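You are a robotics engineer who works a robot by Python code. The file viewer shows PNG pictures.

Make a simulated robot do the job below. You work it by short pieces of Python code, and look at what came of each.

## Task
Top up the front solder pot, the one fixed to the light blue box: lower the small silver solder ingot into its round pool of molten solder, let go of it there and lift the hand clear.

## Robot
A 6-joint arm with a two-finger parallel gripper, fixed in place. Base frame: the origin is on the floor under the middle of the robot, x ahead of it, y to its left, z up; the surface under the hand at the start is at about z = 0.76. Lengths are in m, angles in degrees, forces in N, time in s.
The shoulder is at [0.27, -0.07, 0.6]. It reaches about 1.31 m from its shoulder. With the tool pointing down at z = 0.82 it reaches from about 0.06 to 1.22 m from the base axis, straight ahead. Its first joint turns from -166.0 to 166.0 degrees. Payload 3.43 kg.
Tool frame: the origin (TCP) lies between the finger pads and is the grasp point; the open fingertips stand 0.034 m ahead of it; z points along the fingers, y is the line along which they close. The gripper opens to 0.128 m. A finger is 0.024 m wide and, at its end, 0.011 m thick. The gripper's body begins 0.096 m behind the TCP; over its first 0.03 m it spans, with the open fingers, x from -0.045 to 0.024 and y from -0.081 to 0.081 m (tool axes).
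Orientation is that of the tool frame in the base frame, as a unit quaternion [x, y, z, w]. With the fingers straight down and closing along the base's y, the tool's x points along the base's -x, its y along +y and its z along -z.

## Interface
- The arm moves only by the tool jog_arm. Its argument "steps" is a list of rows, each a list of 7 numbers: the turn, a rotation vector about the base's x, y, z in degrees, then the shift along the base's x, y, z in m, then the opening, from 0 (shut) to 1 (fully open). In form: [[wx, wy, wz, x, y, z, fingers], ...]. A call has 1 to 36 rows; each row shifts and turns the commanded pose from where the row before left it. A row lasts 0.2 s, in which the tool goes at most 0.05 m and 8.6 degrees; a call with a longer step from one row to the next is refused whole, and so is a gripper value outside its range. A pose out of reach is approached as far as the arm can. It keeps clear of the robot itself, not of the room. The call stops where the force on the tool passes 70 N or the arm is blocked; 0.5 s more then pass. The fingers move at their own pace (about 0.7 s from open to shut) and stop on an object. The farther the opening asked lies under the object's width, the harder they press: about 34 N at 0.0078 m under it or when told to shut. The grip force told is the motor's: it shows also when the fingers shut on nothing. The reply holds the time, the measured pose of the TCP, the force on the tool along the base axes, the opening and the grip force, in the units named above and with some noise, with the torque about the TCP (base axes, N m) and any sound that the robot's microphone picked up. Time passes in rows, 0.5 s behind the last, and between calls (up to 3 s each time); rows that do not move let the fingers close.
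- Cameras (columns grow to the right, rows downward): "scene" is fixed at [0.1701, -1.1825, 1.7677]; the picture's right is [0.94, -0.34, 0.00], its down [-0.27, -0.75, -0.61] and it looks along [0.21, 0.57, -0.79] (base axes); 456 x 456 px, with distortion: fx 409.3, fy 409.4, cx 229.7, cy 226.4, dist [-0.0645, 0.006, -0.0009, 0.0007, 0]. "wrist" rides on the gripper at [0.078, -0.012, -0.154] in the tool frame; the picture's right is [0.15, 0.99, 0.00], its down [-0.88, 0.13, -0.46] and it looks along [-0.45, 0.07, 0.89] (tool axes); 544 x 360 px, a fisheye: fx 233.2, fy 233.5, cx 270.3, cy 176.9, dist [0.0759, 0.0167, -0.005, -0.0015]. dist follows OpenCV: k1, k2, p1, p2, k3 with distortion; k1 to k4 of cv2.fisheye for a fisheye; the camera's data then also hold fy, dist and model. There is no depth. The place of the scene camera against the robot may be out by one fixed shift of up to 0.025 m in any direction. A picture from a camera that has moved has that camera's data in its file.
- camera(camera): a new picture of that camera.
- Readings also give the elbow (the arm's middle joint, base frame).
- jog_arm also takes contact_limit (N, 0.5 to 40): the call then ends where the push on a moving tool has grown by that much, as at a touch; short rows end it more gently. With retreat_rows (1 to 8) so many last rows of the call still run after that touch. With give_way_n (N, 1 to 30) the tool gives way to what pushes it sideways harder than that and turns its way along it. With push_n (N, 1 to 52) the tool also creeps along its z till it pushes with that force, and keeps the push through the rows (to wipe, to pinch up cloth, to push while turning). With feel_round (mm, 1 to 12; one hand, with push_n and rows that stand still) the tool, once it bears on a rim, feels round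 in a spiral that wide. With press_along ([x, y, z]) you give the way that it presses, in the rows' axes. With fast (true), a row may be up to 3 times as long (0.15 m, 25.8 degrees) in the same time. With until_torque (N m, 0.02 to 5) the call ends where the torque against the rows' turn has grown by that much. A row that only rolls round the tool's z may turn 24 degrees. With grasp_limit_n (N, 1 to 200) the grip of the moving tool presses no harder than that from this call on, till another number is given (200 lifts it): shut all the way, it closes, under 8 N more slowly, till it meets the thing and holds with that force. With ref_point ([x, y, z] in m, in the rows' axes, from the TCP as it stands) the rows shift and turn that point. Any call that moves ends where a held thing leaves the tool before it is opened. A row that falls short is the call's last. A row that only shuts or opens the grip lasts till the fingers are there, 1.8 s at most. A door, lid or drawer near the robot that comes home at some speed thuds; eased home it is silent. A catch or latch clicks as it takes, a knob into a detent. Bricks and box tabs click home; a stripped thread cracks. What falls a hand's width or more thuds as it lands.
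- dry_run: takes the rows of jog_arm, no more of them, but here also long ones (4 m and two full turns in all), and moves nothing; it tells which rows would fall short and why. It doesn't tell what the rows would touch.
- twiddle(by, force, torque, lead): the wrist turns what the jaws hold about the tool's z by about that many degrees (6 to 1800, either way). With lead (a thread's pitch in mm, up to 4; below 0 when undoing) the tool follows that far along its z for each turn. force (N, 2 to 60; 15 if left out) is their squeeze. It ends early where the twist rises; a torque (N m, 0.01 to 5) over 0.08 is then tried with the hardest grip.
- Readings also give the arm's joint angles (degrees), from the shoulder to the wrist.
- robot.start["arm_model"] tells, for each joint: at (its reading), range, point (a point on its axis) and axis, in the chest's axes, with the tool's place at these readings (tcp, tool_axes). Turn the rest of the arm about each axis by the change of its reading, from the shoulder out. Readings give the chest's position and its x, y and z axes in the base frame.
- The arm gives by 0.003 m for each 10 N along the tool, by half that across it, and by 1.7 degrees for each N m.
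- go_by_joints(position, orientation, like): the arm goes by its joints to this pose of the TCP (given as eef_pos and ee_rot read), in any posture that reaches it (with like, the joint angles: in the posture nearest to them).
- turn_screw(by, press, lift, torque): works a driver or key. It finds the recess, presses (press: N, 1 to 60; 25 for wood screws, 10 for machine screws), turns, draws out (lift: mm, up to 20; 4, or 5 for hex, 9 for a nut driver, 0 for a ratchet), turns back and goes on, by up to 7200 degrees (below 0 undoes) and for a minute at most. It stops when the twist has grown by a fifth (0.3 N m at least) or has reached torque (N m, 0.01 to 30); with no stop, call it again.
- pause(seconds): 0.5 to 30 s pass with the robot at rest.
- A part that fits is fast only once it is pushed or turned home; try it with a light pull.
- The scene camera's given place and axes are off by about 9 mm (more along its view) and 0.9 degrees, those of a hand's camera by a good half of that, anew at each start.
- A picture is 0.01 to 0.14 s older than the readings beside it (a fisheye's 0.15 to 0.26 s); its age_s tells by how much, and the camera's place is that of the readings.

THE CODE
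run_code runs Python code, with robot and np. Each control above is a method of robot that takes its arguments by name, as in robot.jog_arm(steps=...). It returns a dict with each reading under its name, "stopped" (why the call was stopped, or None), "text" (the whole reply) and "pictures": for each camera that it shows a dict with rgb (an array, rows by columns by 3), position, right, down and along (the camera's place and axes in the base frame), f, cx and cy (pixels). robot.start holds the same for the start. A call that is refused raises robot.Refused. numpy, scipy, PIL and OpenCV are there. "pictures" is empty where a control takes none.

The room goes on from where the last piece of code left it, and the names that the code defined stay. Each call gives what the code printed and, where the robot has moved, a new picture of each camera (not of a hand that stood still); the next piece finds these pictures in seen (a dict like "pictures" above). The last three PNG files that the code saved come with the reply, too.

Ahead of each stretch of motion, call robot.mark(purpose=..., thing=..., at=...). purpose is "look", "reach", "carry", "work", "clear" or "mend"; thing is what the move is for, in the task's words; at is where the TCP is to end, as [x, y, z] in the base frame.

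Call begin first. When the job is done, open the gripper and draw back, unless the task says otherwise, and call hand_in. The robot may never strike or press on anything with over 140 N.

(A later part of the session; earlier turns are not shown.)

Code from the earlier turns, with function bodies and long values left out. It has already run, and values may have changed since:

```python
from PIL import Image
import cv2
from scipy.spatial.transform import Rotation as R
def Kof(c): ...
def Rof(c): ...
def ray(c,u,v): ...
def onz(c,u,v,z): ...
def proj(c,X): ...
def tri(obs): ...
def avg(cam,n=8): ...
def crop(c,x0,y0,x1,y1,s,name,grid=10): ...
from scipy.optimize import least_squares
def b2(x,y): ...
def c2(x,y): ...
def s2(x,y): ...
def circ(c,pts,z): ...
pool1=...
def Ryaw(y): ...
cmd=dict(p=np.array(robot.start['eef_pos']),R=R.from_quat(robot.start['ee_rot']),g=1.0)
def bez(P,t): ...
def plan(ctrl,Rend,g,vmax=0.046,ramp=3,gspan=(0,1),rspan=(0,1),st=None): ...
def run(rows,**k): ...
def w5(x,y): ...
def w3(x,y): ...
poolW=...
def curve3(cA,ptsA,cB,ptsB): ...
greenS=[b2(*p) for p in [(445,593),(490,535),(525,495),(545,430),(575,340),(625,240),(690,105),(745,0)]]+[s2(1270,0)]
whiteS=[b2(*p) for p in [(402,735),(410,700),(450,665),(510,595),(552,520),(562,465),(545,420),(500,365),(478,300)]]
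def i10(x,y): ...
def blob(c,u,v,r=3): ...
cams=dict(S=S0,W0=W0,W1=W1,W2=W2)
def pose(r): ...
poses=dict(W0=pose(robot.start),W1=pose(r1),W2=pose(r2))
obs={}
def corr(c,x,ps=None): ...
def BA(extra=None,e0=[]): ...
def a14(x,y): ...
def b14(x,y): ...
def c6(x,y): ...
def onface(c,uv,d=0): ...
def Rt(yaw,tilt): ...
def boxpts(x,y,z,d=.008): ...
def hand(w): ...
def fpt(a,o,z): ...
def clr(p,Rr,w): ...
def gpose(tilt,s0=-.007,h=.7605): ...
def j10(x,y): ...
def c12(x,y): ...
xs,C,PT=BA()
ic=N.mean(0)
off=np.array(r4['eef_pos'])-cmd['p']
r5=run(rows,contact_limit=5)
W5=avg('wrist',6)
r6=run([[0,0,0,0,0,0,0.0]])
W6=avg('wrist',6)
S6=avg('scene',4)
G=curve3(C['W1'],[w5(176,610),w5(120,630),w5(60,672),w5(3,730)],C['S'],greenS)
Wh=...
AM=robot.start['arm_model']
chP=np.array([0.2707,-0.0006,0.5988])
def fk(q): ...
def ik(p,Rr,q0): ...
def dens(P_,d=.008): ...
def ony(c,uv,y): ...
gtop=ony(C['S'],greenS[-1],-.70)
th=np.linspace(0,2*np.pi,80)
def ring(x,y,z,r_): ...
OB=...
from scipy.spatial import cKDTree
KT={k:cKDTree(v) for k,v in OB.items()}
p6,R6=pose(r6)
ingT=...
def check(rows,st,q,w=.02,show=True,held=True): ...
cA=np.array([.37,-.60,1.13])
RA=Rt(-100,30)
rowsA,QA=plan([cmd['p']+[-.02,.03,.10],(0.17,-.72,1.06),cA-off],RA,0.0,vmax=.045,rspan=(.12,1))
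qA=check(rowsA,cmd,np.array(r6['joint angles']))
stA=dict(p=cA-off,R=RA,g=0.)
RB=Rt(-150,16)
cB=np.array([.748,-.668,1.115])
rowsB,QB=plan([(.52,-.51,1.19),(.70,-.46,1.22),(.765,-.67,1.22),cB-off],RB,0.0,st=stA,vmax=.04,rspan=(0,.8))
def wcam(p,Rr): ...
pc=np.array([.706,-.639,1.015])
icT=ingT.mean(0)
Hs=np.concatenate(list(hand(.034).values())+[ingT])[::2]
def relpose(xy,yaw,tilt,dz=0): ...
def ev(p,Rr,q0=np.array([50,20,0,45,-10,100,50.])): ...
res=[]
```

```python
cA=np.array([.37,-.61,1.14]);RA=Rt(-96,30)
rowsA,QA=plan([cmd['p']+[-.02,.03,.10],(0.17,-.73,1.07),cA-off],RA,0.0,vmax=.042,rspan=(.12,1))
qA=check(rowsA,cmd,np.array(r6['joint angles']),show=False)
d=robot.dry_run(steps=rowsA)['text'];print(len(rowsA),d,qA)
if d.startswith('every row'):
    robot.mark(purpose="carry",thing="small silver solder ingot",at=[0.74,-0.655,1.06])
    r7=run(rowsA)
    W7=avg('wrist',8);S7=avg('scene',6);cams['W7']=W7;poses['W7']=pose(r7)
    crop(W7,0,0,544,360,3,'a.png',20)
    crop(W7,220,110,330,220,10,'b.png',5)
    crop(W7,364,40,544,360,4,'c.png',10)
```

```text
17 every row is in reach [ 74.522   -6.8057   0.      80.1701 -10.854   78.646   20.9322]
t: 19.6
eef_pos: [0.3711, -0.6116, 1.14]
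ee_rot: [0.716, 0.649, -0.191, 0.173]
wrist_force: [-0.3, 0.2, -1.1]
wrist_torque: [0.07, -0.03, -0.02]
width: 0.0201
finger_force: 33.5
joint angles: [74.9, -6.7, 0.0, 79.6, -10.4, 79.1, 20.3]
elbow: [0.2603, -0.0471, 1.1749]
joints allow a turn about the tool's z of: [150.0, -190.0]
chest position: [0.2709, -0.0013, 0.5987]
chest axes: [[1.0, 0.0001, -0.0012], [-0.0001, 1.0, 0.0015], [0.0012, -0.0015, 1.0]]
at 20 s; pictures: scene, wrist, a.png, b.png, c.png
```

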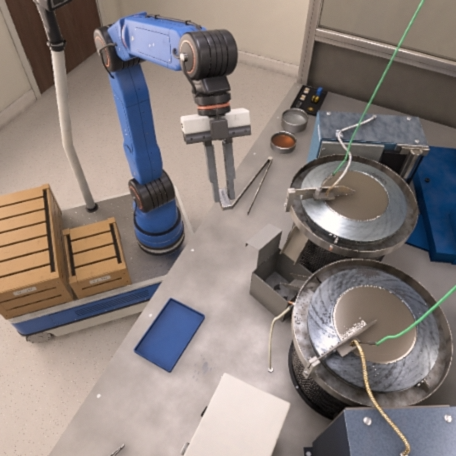

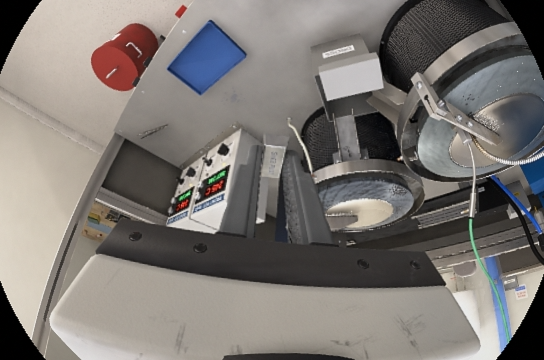

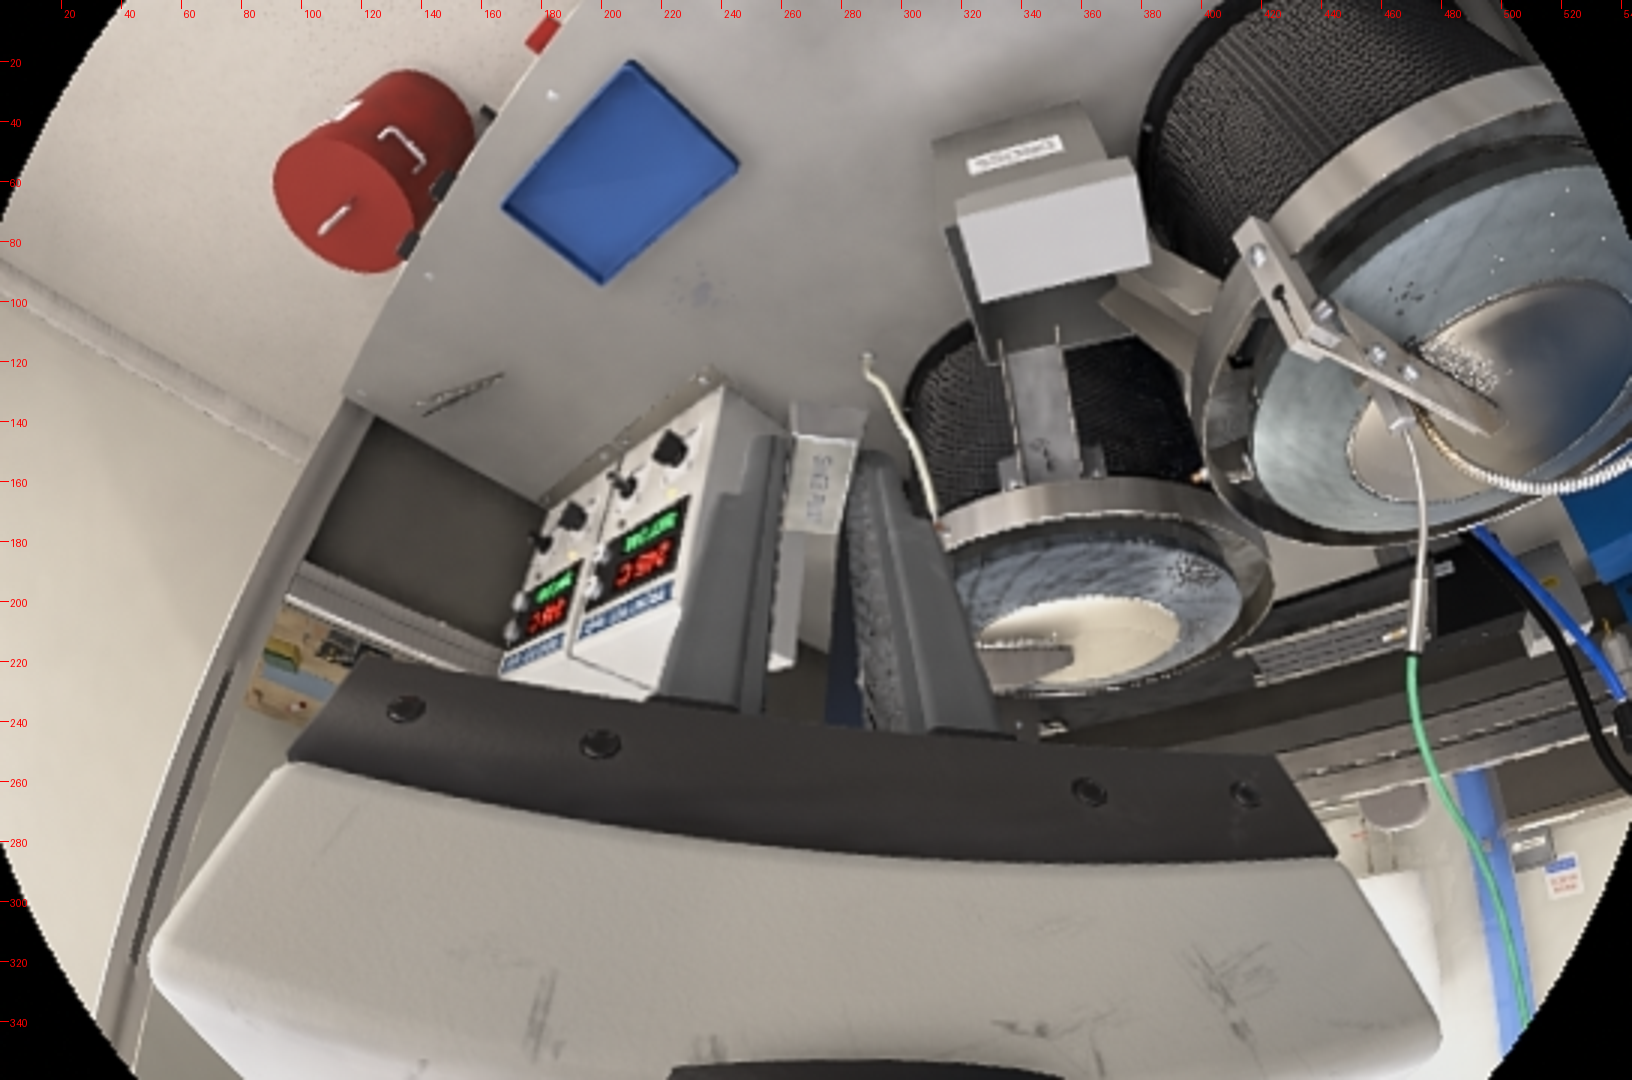

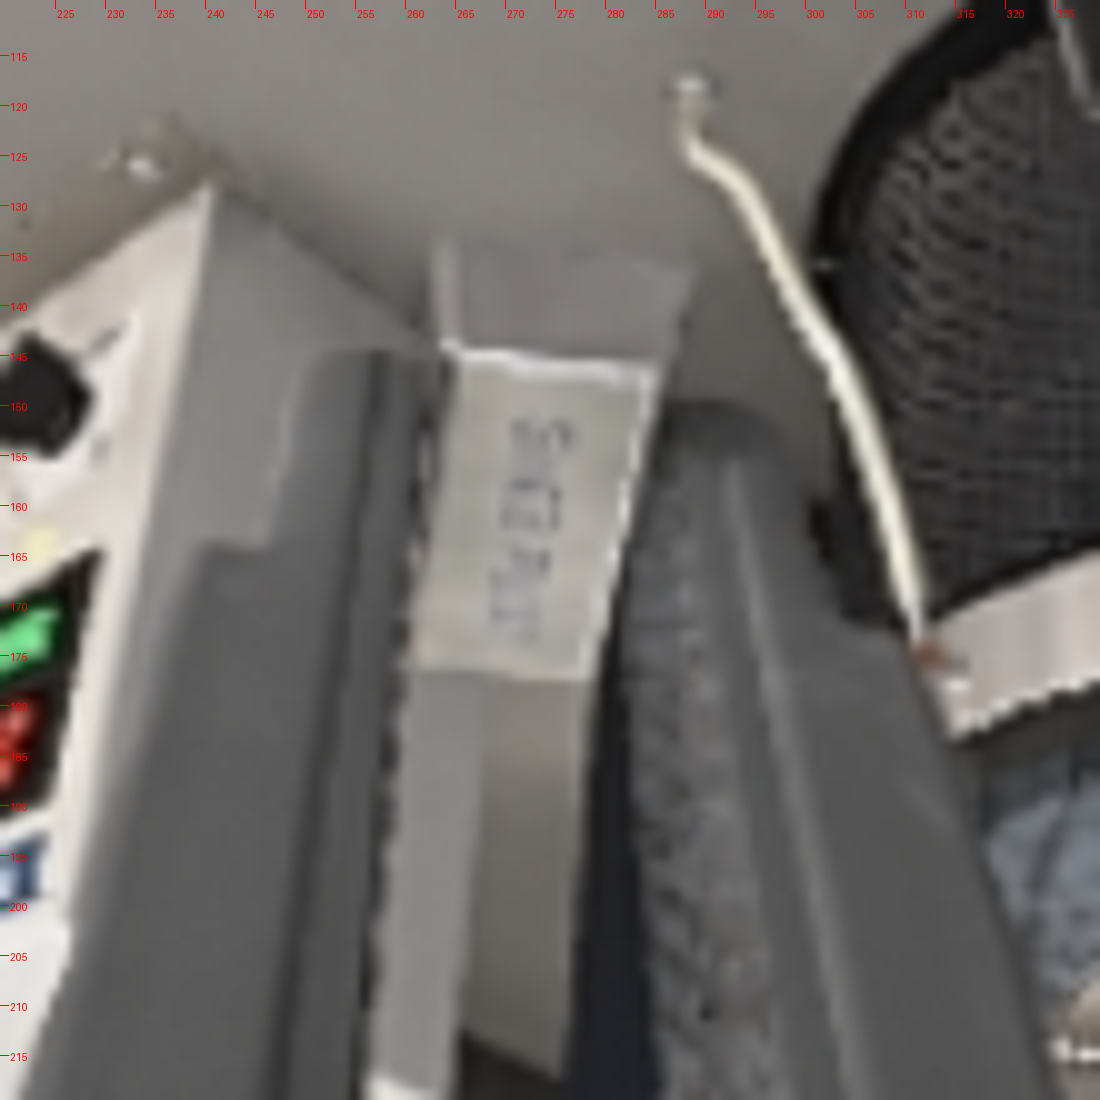

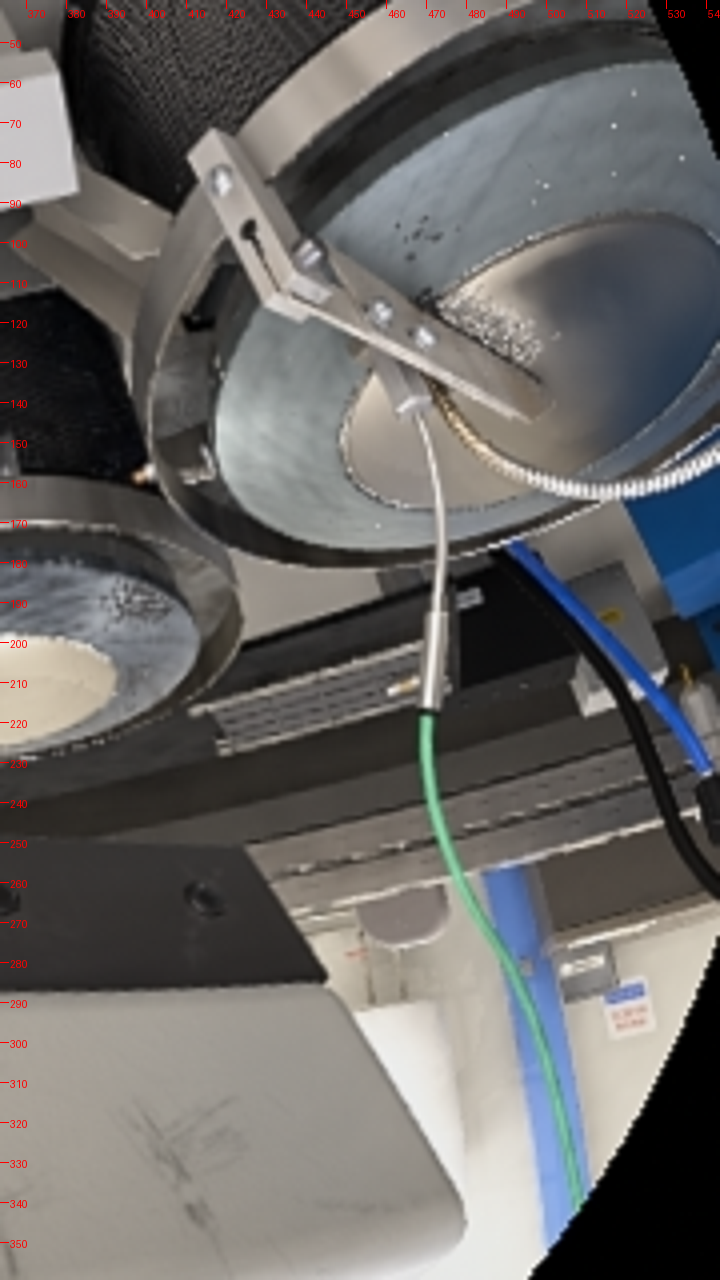

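```python
def k4(x,y): return (364+x/4-.5,40+y/4-.5)
for k,p in dict(greenend=(429,711),bladetip=(530,419),post=(296,302),copper=(139,476)).items(): obs[k]['W7']=k4(*p)
obs['bb1']={'W1':w5(580,402),'W7':k4(380,312)};obs['bb2']={'W1':w5(577,479),'W7':k4(425,336)};obs['bb0']={'W1':w5(657,213),'W7':k4(221,181)}
obs['plug']['W7']=j10(690,88);obs['dot5']['W7']=blob(W7,*w3(552,95));obs['dot4']['W7']=blob(W7,*w3(429,275))
pool7=[k4(*p) for p in [(372,372),(347,410),(340,450),(355,485),(400,507),(470,509),(650,425),(690,375),(716,325),(712,240),(670,214),(610,216),(540,238),(470,278)]]
def ex(C,e):
    out=[]
    for n,pts in(('S',pool1),('W1',poolW),('W7',pool7)):
        X=np.array([onz(C[n],u,v,e[2])[:2] for u,v in pts]);out+=list((np.hypot(*(X-e[:2]).T)-e[3])/.0018)
    return out
xs,C,PT=BA(ex,[.706,-.639,1.015,.0825])
pc=xs[13:16].copy()
for n,pts in(('S',pool1),('W1',poolW),('W7',pool7)): print(n,circ(C[n],pts,pc[2]))
print('green');G=curve3(C['W7'],[k4(*p) for p in[(429,711),(428,770),(445,845),(475,915),(510,970),(540,1050),(562,1130),(581,1205)]],C['S'],greenS)
white1=[w5(*p) for p in [(535,545),(500,595),(492,670),(510,750),(560,820),(650,875),(750,903),(890,912)]]
white7=[k4(*p) for p in [(437,388),(460,428),(495,462),(545,483),(610,490),(670,478),(718,455)]]
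print('white');Wh=curve3(C['W7'],white7,C['S'],whiteS);print();Wh2=curve3(C['W7'],white7,C['W1'],white1)
print(tri([(C['S'],*b2(478,300)),(C['W1'],*w5(1130,955))]))
```

```text
x [ 0.0135  0.021  -0.0075 -0.0096 -0.0143  0.0113  0.0033 -0.0024 -0.0087
  0.0011 -0.0019 -0.0042  0.758   0.7077 -0.637   1.0171  0.0824] 
sd [0.0033 0.0024 0.002  0.0025 0.003  0.0011 0.0006 0.0008 0.0008 0.0013
 0.0019 0.0012 0.0009 0.0011 0.0009 0.0012 0.0004] rms 0.8712627301469659
greenend [ 0.6049 -0.66    1.142 ] [[0.1, -0.6], [-0.1, 0.1], [-0.3, -0.3]]
bladetip [ 0.704  -0.639   1.0315] [[0.4, 0.3], [-2.6, -0.6], [3.5, -0.6]]
post [ 0.5478 -0.5997  1.0494] [[0.2, -0.5], [-0.3, 0.2], [-0.3, -0.4]]
copper [ 0.586  -0.7488  0.9932] [[-0.5, 0.1], [0.7, 0.4], [-0.2, 0.8]]
dot1 [ 0.4818 -0.3324  0.7585] [[0.2, 0.0], [0.1, -0.1]]
dot2 [ 0.6446 -0.1681  0.7585] [[0.0, 0.0], [0.0, -0.0]]
dot3 [ 0.8071 -0.0047  0.7585] [[0.1, -0.2], [-0.0, -0.1]]
tw1 [ 0.48   -0.3842  0.7608] [[-1.0, 0.6], [0.2, 0.3], [0.4, -0.2], [-0.7, 0.1], [0.1, 0.6]]
tw2 [ 0.5201 -0.4236  0.7609] [[-0.8, 0.6], [1.7, -0.1], [-0.0, -0.3], [-0.6, 0.4], [-0.2, 1.0]]
plug [ 0.3986 -0.8961  0.7613] [[-0.3, -0.0], [0.5, 0.8], [-0.4, 0.6]]
boxc [ 0.7519 -0.3394  1.0396] [[-0.4, 0.3], [0.0, 0.3]]
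boxscrew [ 0.7743 -0.3603  1.0425] [[-0.2, 0.2], [0.0, 0.2]]
dot4 [-0.0077 -0.8229  0.7583] [[0.3, 0.0], [0.1, -0.1], [0.0, 0.9]]
dot5 [ 0.1552 -0.6566  0.7584] [[-0.2, -0.7], [1.1, -0.7], [-0.3, 0.3], [-0.2, -0.0], [-0.2, 0.2]]
dot6 [ 0.3187 -0.4934  0.7586] [[-0.4, -0.4], [0.1, -0.2], [-1.2, 0.2]]
tw3 [ 0.0304 -0.948   0.7635] [[0.8, 0.0], [-0.1, -0.3], [-1.9, 1.1], [1.1, -0.5]]
g1 [ 0.9504 -0.0045  0.7637] [[0.5, 0.5], [0.1, -0.1], [0.3, 0.2]]
g2 [0.9507 0.0715 0.7663] [[0.1, 0.4], [-0.0, -0.0], [0.4, 0.2]]
g3 [0.9884 0.1127 0.7661] [[0.2, 0.1], [0.0, -0.0], [0.0, 0.0]]
g4 [0.987  0.0347 0.7773] [[0.1, 0.3], [0.1, -0.1], [-0.1, 0.3]]
ing0 [ 0.1158 -0.8503  0.7758] [[-0.0, 0.1], [0.0, 0.0]]
ing1 [ 0.1641 -0.8623  0.7754] [[-0.0, 0.1], [0.0, 0.0]]
ing2 [ 0.1602 -0.8791  0.7743] [[-0.0, 0.0], [0.0, 0.0]]
ing3 [ 0.1124 -0.8672  0.7745] [[-0.1, 0.2], [0.1, 0.1]]
n0 [ 0.1291 -0.948   0.771 ] [[0.2, -0.1], [-1.1, 0.4], [0.8, -0.6]]
n1 [ 0.1773 -0.9598  0.7712] [[0.0, -0.0], [-0.1, 0.1], [0.1, -0.1]]
n2 [ 0.1737 -0.9766  0.7715] [[0.3, -0.0], [-0.2, -0.2], [0.2, 0.1]]
n3 [ 0.1254 -0.965   0.7723] [[0.2, 0.0], [-0.2, -0.0], [0.2, -0.1]]
bolt1 [ 0.1149 -1.0757  0.7618] [[0.5, -0.5], [0.1, 0.3], [-0.4, 0.1]]
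bolt2 [ 0.147  -1.0434  0.7621] [[0.3, -0.5], [-0.0, 0.4], [-0.2, -0.0]]
scr1 [ 0.1288 -1.0767  0.7785] [[0.3, -0.5], [-0.3, 0.9], [0.0, -0.2]]
scr2 [ 0.1481 -1.0575  0.7783] [[0.3, -0.5], [-0.3, 0.9], [0.0, -0.3]]
lab1 [ 0.1216 -1.0854  0.804 ] [[0.7, -0.8], [-0.2, 1.1], [-0.2, -0.1]]
lab2 [ 0.1565 -1.0492  0.8048] [[0.3, -1.0], [-0.2, 1.3], [-0.1, -0.2]]
lab3 [ 0.1222 -1.0858  0.8623] [[0.7, -0.7], [-0.2, 1.1], [-0.3, -0.1]]
sw [ 0.152  -1.0265  0.8206] [[-0.3, -0.6], [0.2, 0.4]]
blk [ 0.1519 -1.0552  0.8936] [[-0.4, -1.3], [0.3, 0.6]]
nb0 [ 0.1301 -0.9467  0.7586] [[0.1, 0.5], [-0.1, -0.9]]
nb3 [ 0.126  -0.9677  0.7586] [[-0.3, 0.6], [0.3, -0.8]]
bb1 [ 0.5858 -0.6034  1.0417] [[0.3, -0.1], [-0.0, 0.3]]
bb2 [ 0.6075 -0.608   1.0428] [[0.6, -0.1], [-0.1, 0.4]]
bb0 [ 0.5395 -0.5959  1.0018] [[0.3, -0.1], [-0.0, 0.3]]
W2 [ 0.8856 -3.4825]
W2 [-1.4872 -3.4588]
W0 [ 1.7128 -2.7248]
W0 [-1.4068 -2.6258]
S [-0.2117  0.4186]
S [-0.7149 -0.1934]
S [ 0.3695 -0.3609]
S [ 0.1271 -0.3156]
S [0.0786 0.4404]
S [-0.0471  0.8007]
S [-0.4547  0.2327]
S (array([ 0.7081, -0.6372,  0.0823]), np.float64(0.0029234499960392735))
W1 (array([ 0.7076, -0.6371,  0.0827]), np.float64(0.002282351505182356))
W7 (array([ 0.7078, -0.6369,  0.0821]), np.float64(0.0020078632974331323))
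green
[ 0.6056 -0.6604  1.1423] 0.0 [333.5874 173.5492]
[ 0.6046 -0.6664  1.1583] 0.0 [336.1675 170.2238]
[ 0.6084 -0.6711  1.1794] 0.0 [341.189  163.9983]
[ 0.6136 -0.671   1.2002] 0.0 [345.8187 155.9286]
[ 0.6177 -0.6663  1.2173] 0.0 [348.4895 147.5315]
[ 0.6205 -0.6638  1.2401] 0.3 [351.9295 137.4981]
[ 0.6242 -0.664   1.2619] 0.0 [356.5162 128.3247]
[ 0.628  -0.6639  1.2826] 0.4 [361.0528 119.0772]
white
[ 0.6312 -0.6286  1.0407] 0.1 [327.4484 192.2258]
[ 0.6341 -0.6297  1.0567] 0.0 [330.1546 187.6773]
[ 0.6438 -0.6298  1.0691] 0.2 [334.9897 183.0953]
[ 0.6572 -0.6248  1.0794] 0.2 [340.0351 177.209 ]
[ 0.6739 -0.6142  1.0878] 0.3 [344.9056 169.9491]
[ 0.6896 -0.6012  1.0905] 0.3 [348.2769 163.929 ]
[ 0.6999 -0.5876  1.0903] 0.0 [349.1789 159.2659]

[ 0.9005 -0.8052  0.8319] 0.2 [123.3595 210.7475]
[ 0.6328 -0.6289  1.0575] 0.0 [101.4197 155.7575]
[ 0.648  -0.6325  1.0663] 0.0 [ 98.4779 168.0819]
[ 0.656  -0.6241  1.0799] 0.0 [ 98.8753 177.8344]
[ 0.6223 -0.5877  1.1138] 0.0 [ 98.6278 166.6773]
[ 0.599  -0.5607  1.1334] 0.0 [102.2391 154.587 ]
[ 0.7015 -0.5883  1.0896] 0.2 [124.6237 211.5201]
(array([ 0.7526, -0.4534,  1.0519]), [array([0., 0.]), array([0., 0.])])
at 20 s; pictures: none, as the robot has not moved
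```

```python
gt=[ony(C['S'],p,-.662) for p in greenS[-3:]];print(gt)
OB['green']=dens([[.615,-.645,1.03],*G,*gt]);OB['white']=dens([*Wh,[.712,-.555,1.086],[.73,-.50,1.07],[.7526,-.4534,1.052]])
OB['blade']=np.r_[dens([PT['post'],[.675,-.63,1.05],[.708,-.638,1.031]]),dens([[.63,-.62,1.017],[.708,-.638,1.017]])]
KT={k:cKDTree(v) for k,v in OB.items() if k in('green','white','blade','pots','box')}
off=np.array(r7['eef_pos'])-cmd['p'];print('off',off)
ang=-32;xy=pc[:2]+.044*np.array([np.cos(np.radians(ang)),np.sin(np.radians(ang))])
pR,RR=relpose(xy,-96,17);print(xy,pR,ev(pR,RR),.0824-np.linalg.norm((pR+RR.apply(ingT))[:,:2]-pc[:2],axis=1).max())
print('finger low',(pR+RR.apply(hand(.02)['fing']))[:,2].min())
cB=pR+np.array([.002,.004,.03])
rowsB,QB=plan([np.array(p)-off for p in[(.50,-.52,1.18),(.74,-.46,1.19),(.79,-.58,1.20),cB+[.004,.008,.05],cB]],RR,0.0,vmax=.036,ramp=4,rspan=(.45,1))
qB=check(rowsB,cmd,np.array(r7['joint angles']))
print(robot.dry_run(steps=rowsB+[[0,0,0,*(pR-cB).tolist(),0]])['text'])
```

```text
[array([ 0.6347, -0.662 ,  1.3128]), array([ 0.6412, -0.662 ,  1.3433]), array([ 0.6742, -0.662 ,  1.4958])]
off [ 0.0012 -0.0004  0.0026]
[ 0.745  -0.6603] [ 0.7458 -0.6529  1.063 ] (array([ 46.4253,  21.3906,   0.    ,  51.7159, -12.9839,  95.6335,
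        47.0007]), np.float64(4.1317602818954125e-15), {'green': 0.054, 'white': 0.036, 'blade': 0.014}) 0.015157143586703573
finger low 1.0270134095570296
[ 0.376 -0.609  1.141] [ 74.  -7.   0.  80. -11.  79.  22.] {'green': 0.173, 'white': 0.242, 'blade': 0.163, 'pots': 0.176, 'box': 0.297}
[ 0.386 -0.601  1.144] [ 72.  -7.   0.  80. -12.  80.  23.] {'green': 0.165, 'white': 0.233, 'blade': 0.154, 'pots': 0.169, 'box': 0.289}
[ 0.404 -0.591  1.149] [ 69.  -7.   0.  79. -13.  81.  26.] {'green': 0.154, 'white': 0.219, 'blade': 0.139, 'pots': 0.159, 'box': 0.277}
[ 0.43  -0.577  1.154] [ 65.  -7.   0.  79. -15.  82.  29.] {'green': 0.141, 'white': 0.199, 'blade': 0.121, 'pots': 0.145, 'box': 0.261}
[ 0.461 -0.563  1.16 ] [ 61.  -7.   0.  78. -17.  84.  33.] {'green': 0.131, 'white': 0.177, 'blade': 0.105, 'pots': 0.133, 'box': 0.243}
[ 0.493 -0.551  1.165] [ 56.  -6.   0.  76. -19.  86.  37.] {'green': 0.124, 'white': 0.157, 'blade': 0.092, 'pots': 0.124, 'box': 0.216}
[ 0.526 -0.541  1.17 ] [ 52.  -5.   0.  74. -20.  88.  41.] {'green': 0.107, 'white': 0.136, 'blade': 0.086, 'pots': 0.12, 'box': 0.187}
[ 0.56  -0.533  1.174] [ 48.  -3.   0.  72. -22.  90.  44.] {'green': 0.094, 'white': 0.117, 'blade': 0.091, 'pots': 0.121, 'box': 0.161}
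[ 0.594 -0.529  1.177] [ 45.  -0.   0.  69. -23.  92.  46.] {'green': 0.09, 'white': 0.099, 'blade': 0.098, 'pots': 0.125, 'box': 0.138}
[ 0.629 -0.528  1.18 ] [ 42.   3.   0.  64. -22.  95.  48.] {'green': 0.095, 'white': 0.081, 'blade': 0.104, 'pots': 0.129, 'box': 0.121}
[ 0.663 -0.531  1.181] [ 41.   7.   0.  59. -22.  98.  49.] {'green': 0.101, 'white': 0.062, 'blade': 0.107, 'pots': 0.134, 'box': 0.11}
[ 0.697 -0.54   1.181] [ 40.  11.   0.  53. -21. 101.  50.] {'green': 0.113, 'white': 0.05, 'blade': 0.105, 'pots': 0.138, 'box': 0.109}
[ 0.727 -0.557  1.177] [ 40.  16.   0.  46. -20. 104.  49.] {'green': 0.113, 'white': 0.046, 'blade': 0.1, 'pots': 0.14, 'box': 0.11}
[ 0.748 -0.583  1.167] [ 41.  20.   0.  40. -18. 106.  48.] {'green': 0.092, 'white': 0.048, 'blade': 0.095, 'pots': 0.137, 'box': 0.114}
[ 0.756 -0.611  1.149] [ 43.  24.   0.  37. -17. 106.  47.] {'green': 0.073, 'white': 0.047, 'blade': 0.081, 'pots': 0.13, 'box': 0.121}
[ 0.754 -0.632  1.129] [ 44.  24.   0.  39. -15. 105.  46.] {'green': 0.059, 'white': 0.049, 'blade': 0.066, 'pots': 0.119, 'box': 0.127}
[ 0.751 -0.643  1.111] [ 45.  24.   0.  42. -14. 103.  46.] {'green': 0.053, 'white': 0.046, 'blade': 0.049, 'pots': 0.109, 'box': 0.13}
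[ 0.748 -0.648  1.098] [ 46.  23.   0.  44. -13. 101.  46.] {'green': 0.051, 'white': 0.046, 'blade': 0.038, 'pots': 0.103, 'box': 0.131}
[ 0.748 -0.649  1.093] [ 46.  23.   0.  45. -13. 100.  46.] {'green': 0.051, 'white': 0.045, 'blade': 0.033, 'pots': 0.101, 'box': 0.131}
every row is in reach
at 20 s; pictures: scene, wrist
```

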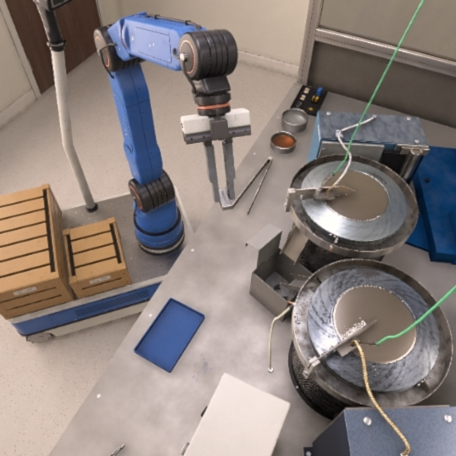

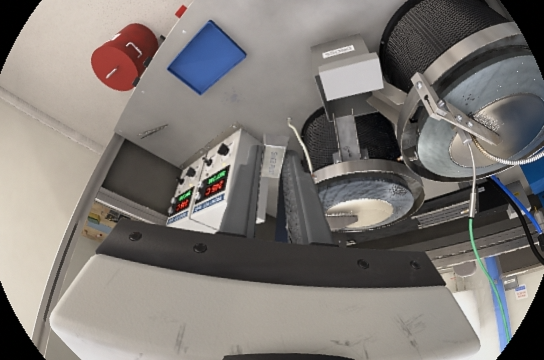

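```python
robot.mark(purpose="carry",thing="small silver solder ingot",at=pR.tolist())
r8=run(rowsB)
W8=avg('wrist',8);S8=avg('scene',6);cams['W8']=W8;poses['W8']=pose(r8)
crop(W8,0,0,544,360,3,'a.png',20)
crop(S8,310,140,410,240,10,'c.png',5)
c8=corr(W8,xs,poses['W8'])
im=np.array(crop(W8,130,50,360,250,5,'b.png',10))
for u,v in proj(c8,ring(*pc,.0824)): cv2.circle(im,(int((u-130+.5)*5),int((v-50+.5)*5)),2,(255,0,0),-1)
for u,v in proj(c8,[pR+RR.apply(t) for t in ingT[::6]]): cv2.circle(im,(int((u-130+.5)*5),int((v-50+.5)*5)),1,(0,255,0),-1)
Image.fromarray(im).save('b.png')
```

```text
t: 23.9
eef_pos: [0.7476, -0.6464, 1.091]
ee_rot: [0.735, 0.661, -0.112, 0.102]
wrist_force: [0.1, 0.5, -1.4]
wrist_torque: [0.04, -0.03, 0.0]
width: 0.0201
finger_force: 34.0
joint angles: [46.0, 22.1, 0.0, 46.3, -13.4, 99.8, 46.3]
elbow: [0.4473, -0.2544, 1.1131]
joints allow a turn about the tool's z of: [120.0, -210.0]
chest position: [0.2712, -0.0018, 0.5985]
chest axes: [[1.0, -0.0001, -0.0017], [0.0001, 1.0, 0.0023], [0.0017, -0.0023, 1.0]]
at 24 s; pictures: scene, wrist, a.png, c.png, b.png
```

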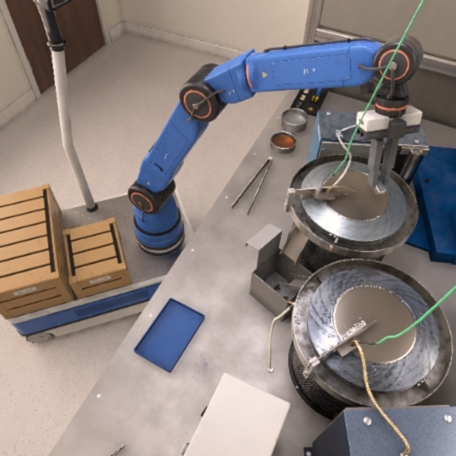

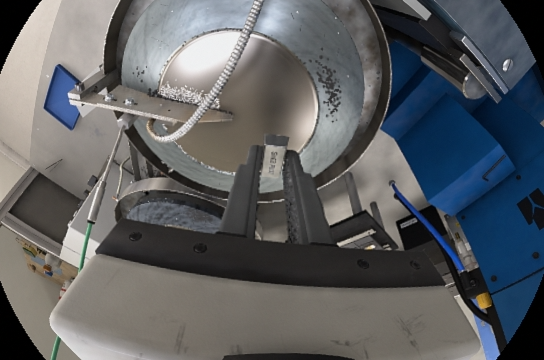

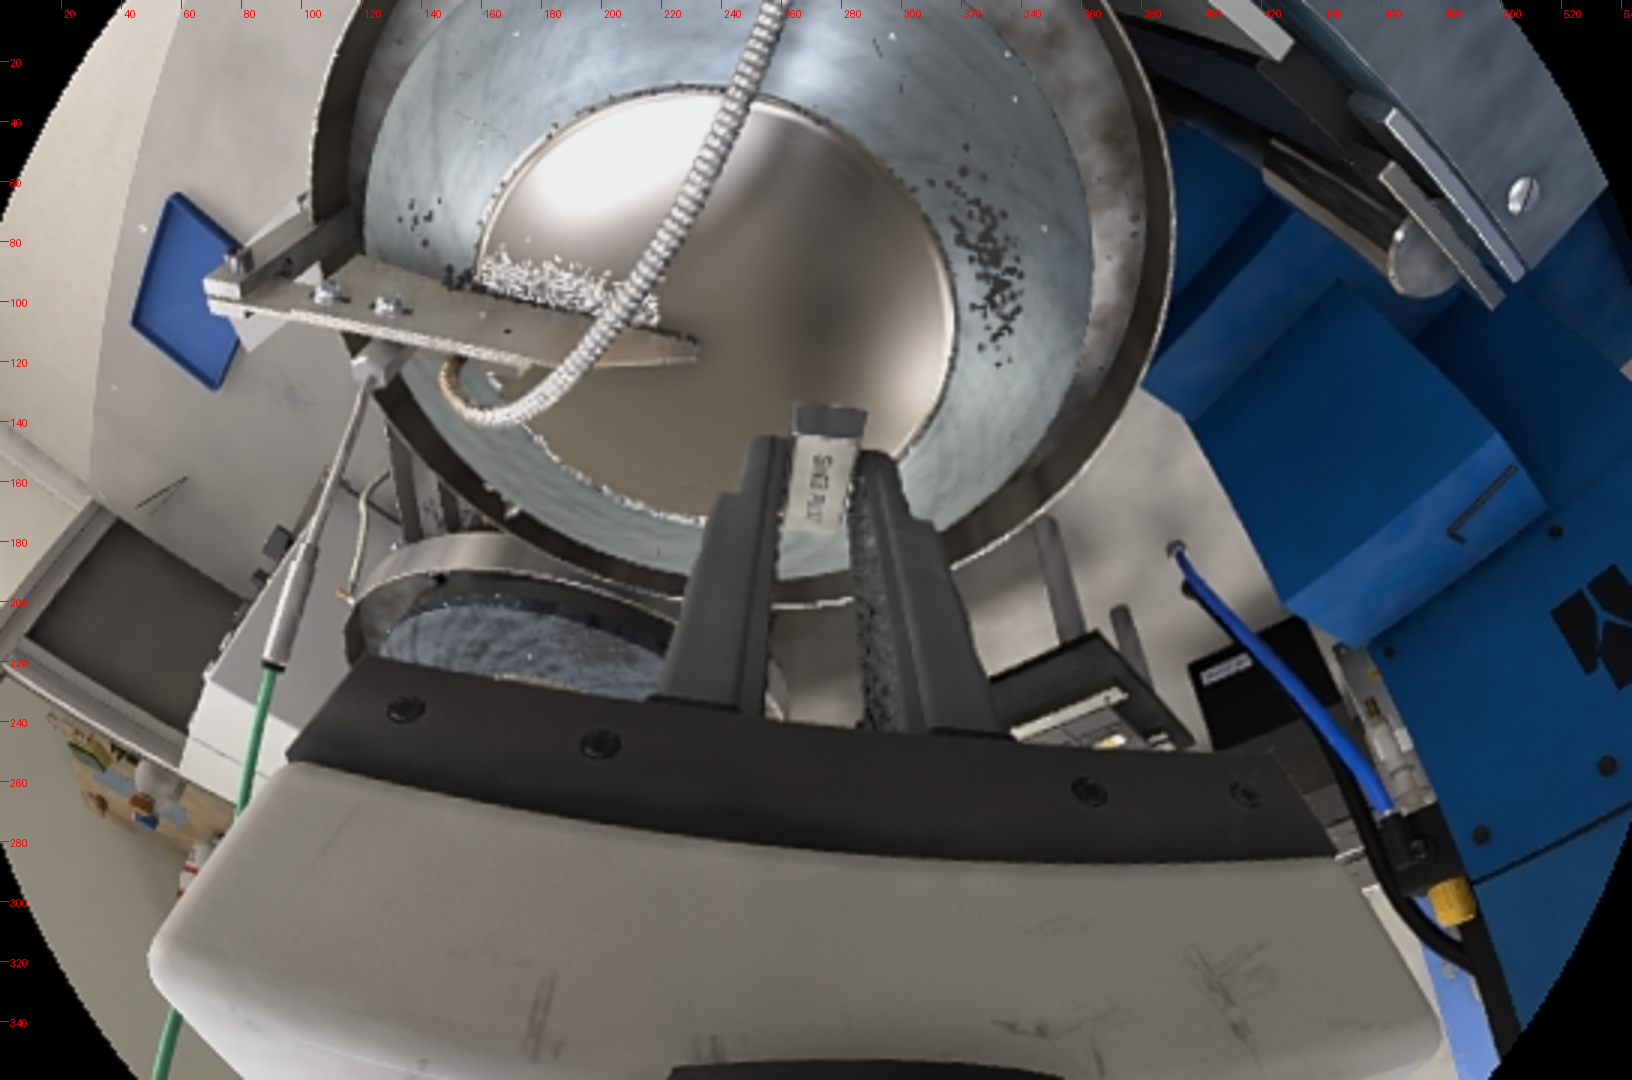

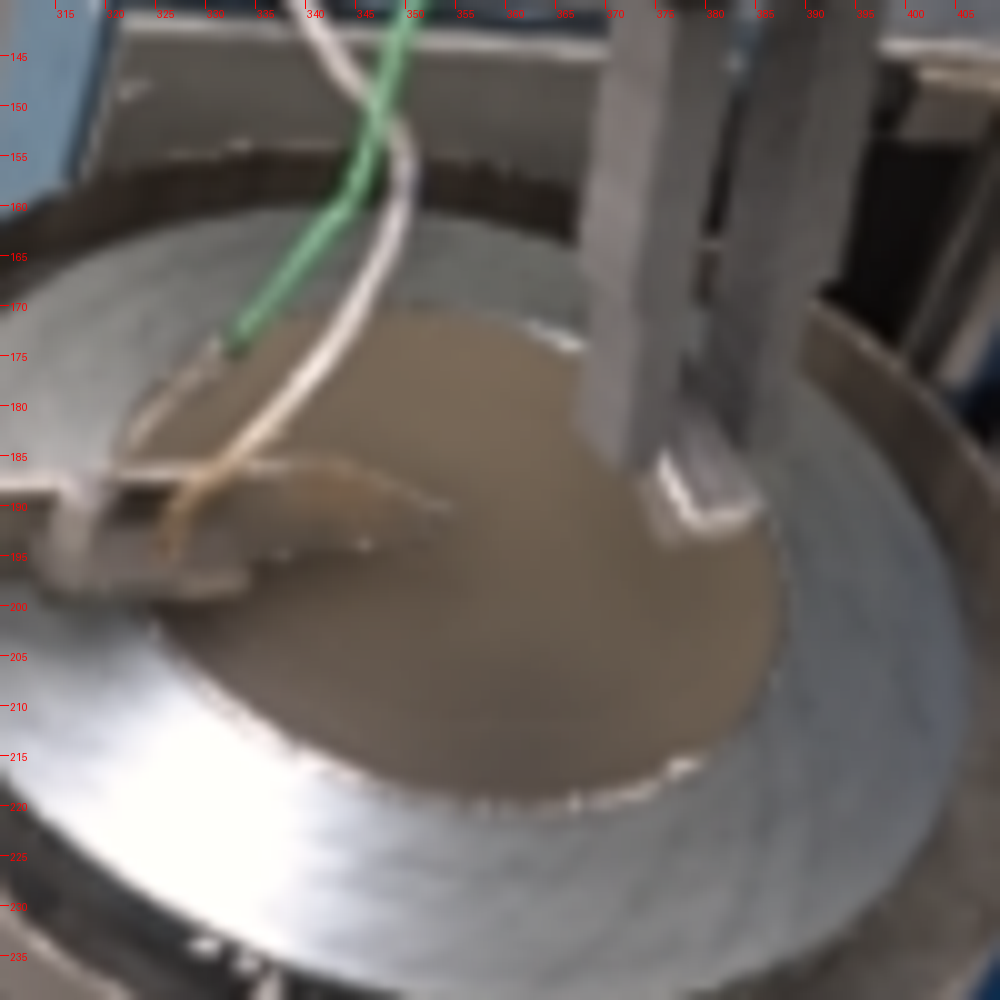

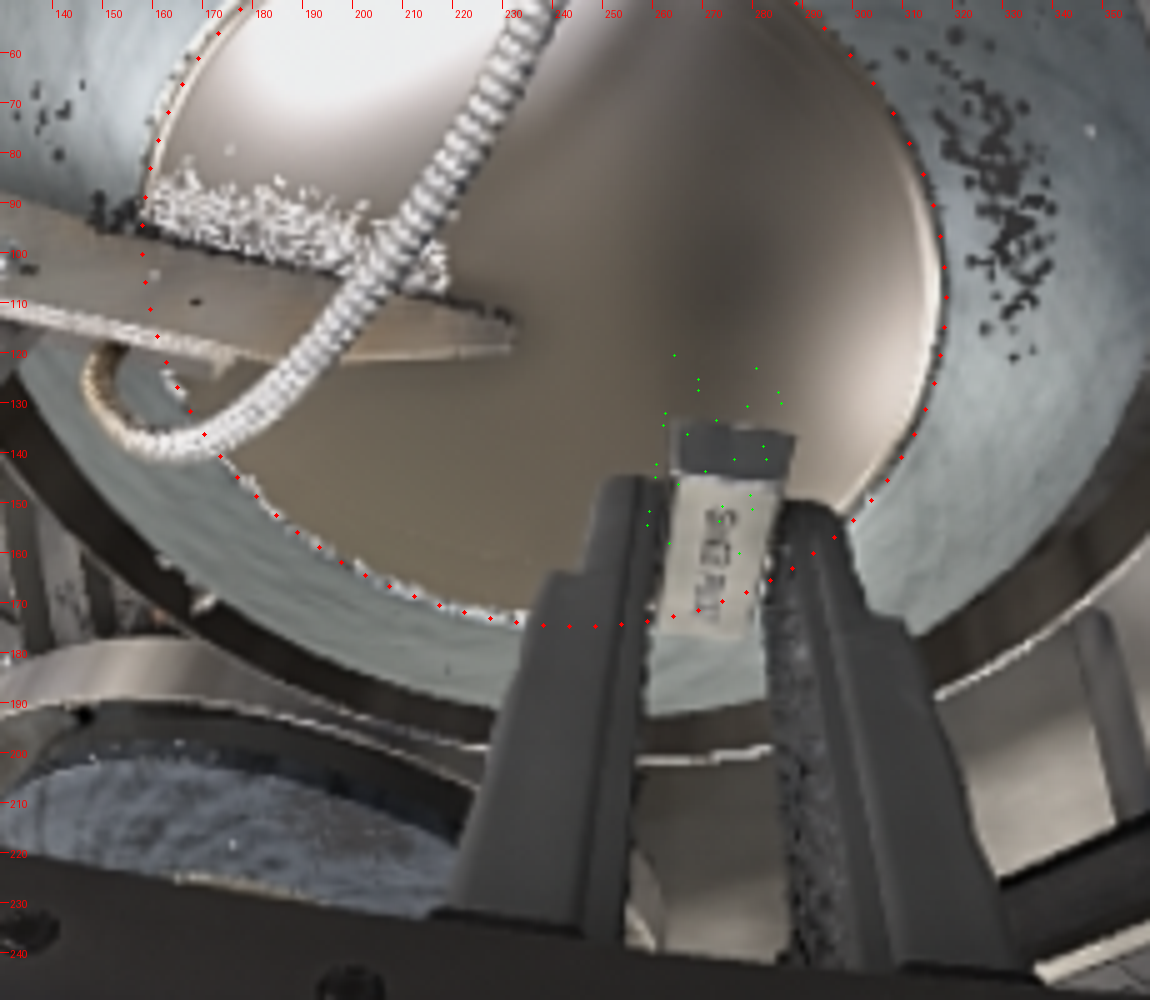

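```python
print('blade tip',onz(c8,232.5,113.5,1.018))
off=np.array(r8['eef_pos'])-cmd['p'];print('off',off)
Td=pR+np.array([0.0005,.002,-.004])
robot.mark(purpose="carry",thing="small silver solder ingot",at=Td.tolist())
rows,Q=plan([Td-off],RR,0.0,vmax=.004,ramp=2)
r9=run(rows,contact_limit=2.5)
W9=avg('wrist',8);S9=avg('scene',8);cams['W9']=W9;poses['W9']=pose(r9)
p9,R9=poses['W9'];print('ingot low',(p9+ingT@R9.T)[:,2].min(),'finger low',(p9+hand(.02)['fing']@R9.T)[:,2].min())
crop(W9,0,0,544,360,3,'a.png',20)
crop(W9,220,110,330,220,10,'b.png',5)
crop(S9,340,170,400,230,16,'c.png',5)
```

```text
blade tip [ 0.7047 -0.6343  1.018 ]
off [0.001  0.0021 0.0006]
t: 26.4
eef_pos: [0.7446, -0.6532, 1.0592]
ee_rot: [0.735, 0.661, -0.112, 0.102]
wrist_force: [-0.4, 0.1, -1.2]
wrist_torque: [-0.02, -0.01, 0.03]
width: 0.0201
finger_force: 34.0
joint angles: [46.4, 20.6, 0.0, 52.8, -13.2, 94.8, 47.1]
elbow: [0.4371, -0.2483, 1.1203]
joints allow a turn about the tool's z of: [120.0, -220.0]
chest position: [0.2712, -0.0018, 0.5985]
chest axes: [[1.0, 0.0, -0.0017], [0.0, 1.0, 0.0023], [0.0017, -0.0023, 1.0]]
ingot low 1.0134987999556928 finger low 1.0231274548192468
at 26 s; pictures: scene, wrist, a.png, b.png, c.png
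```

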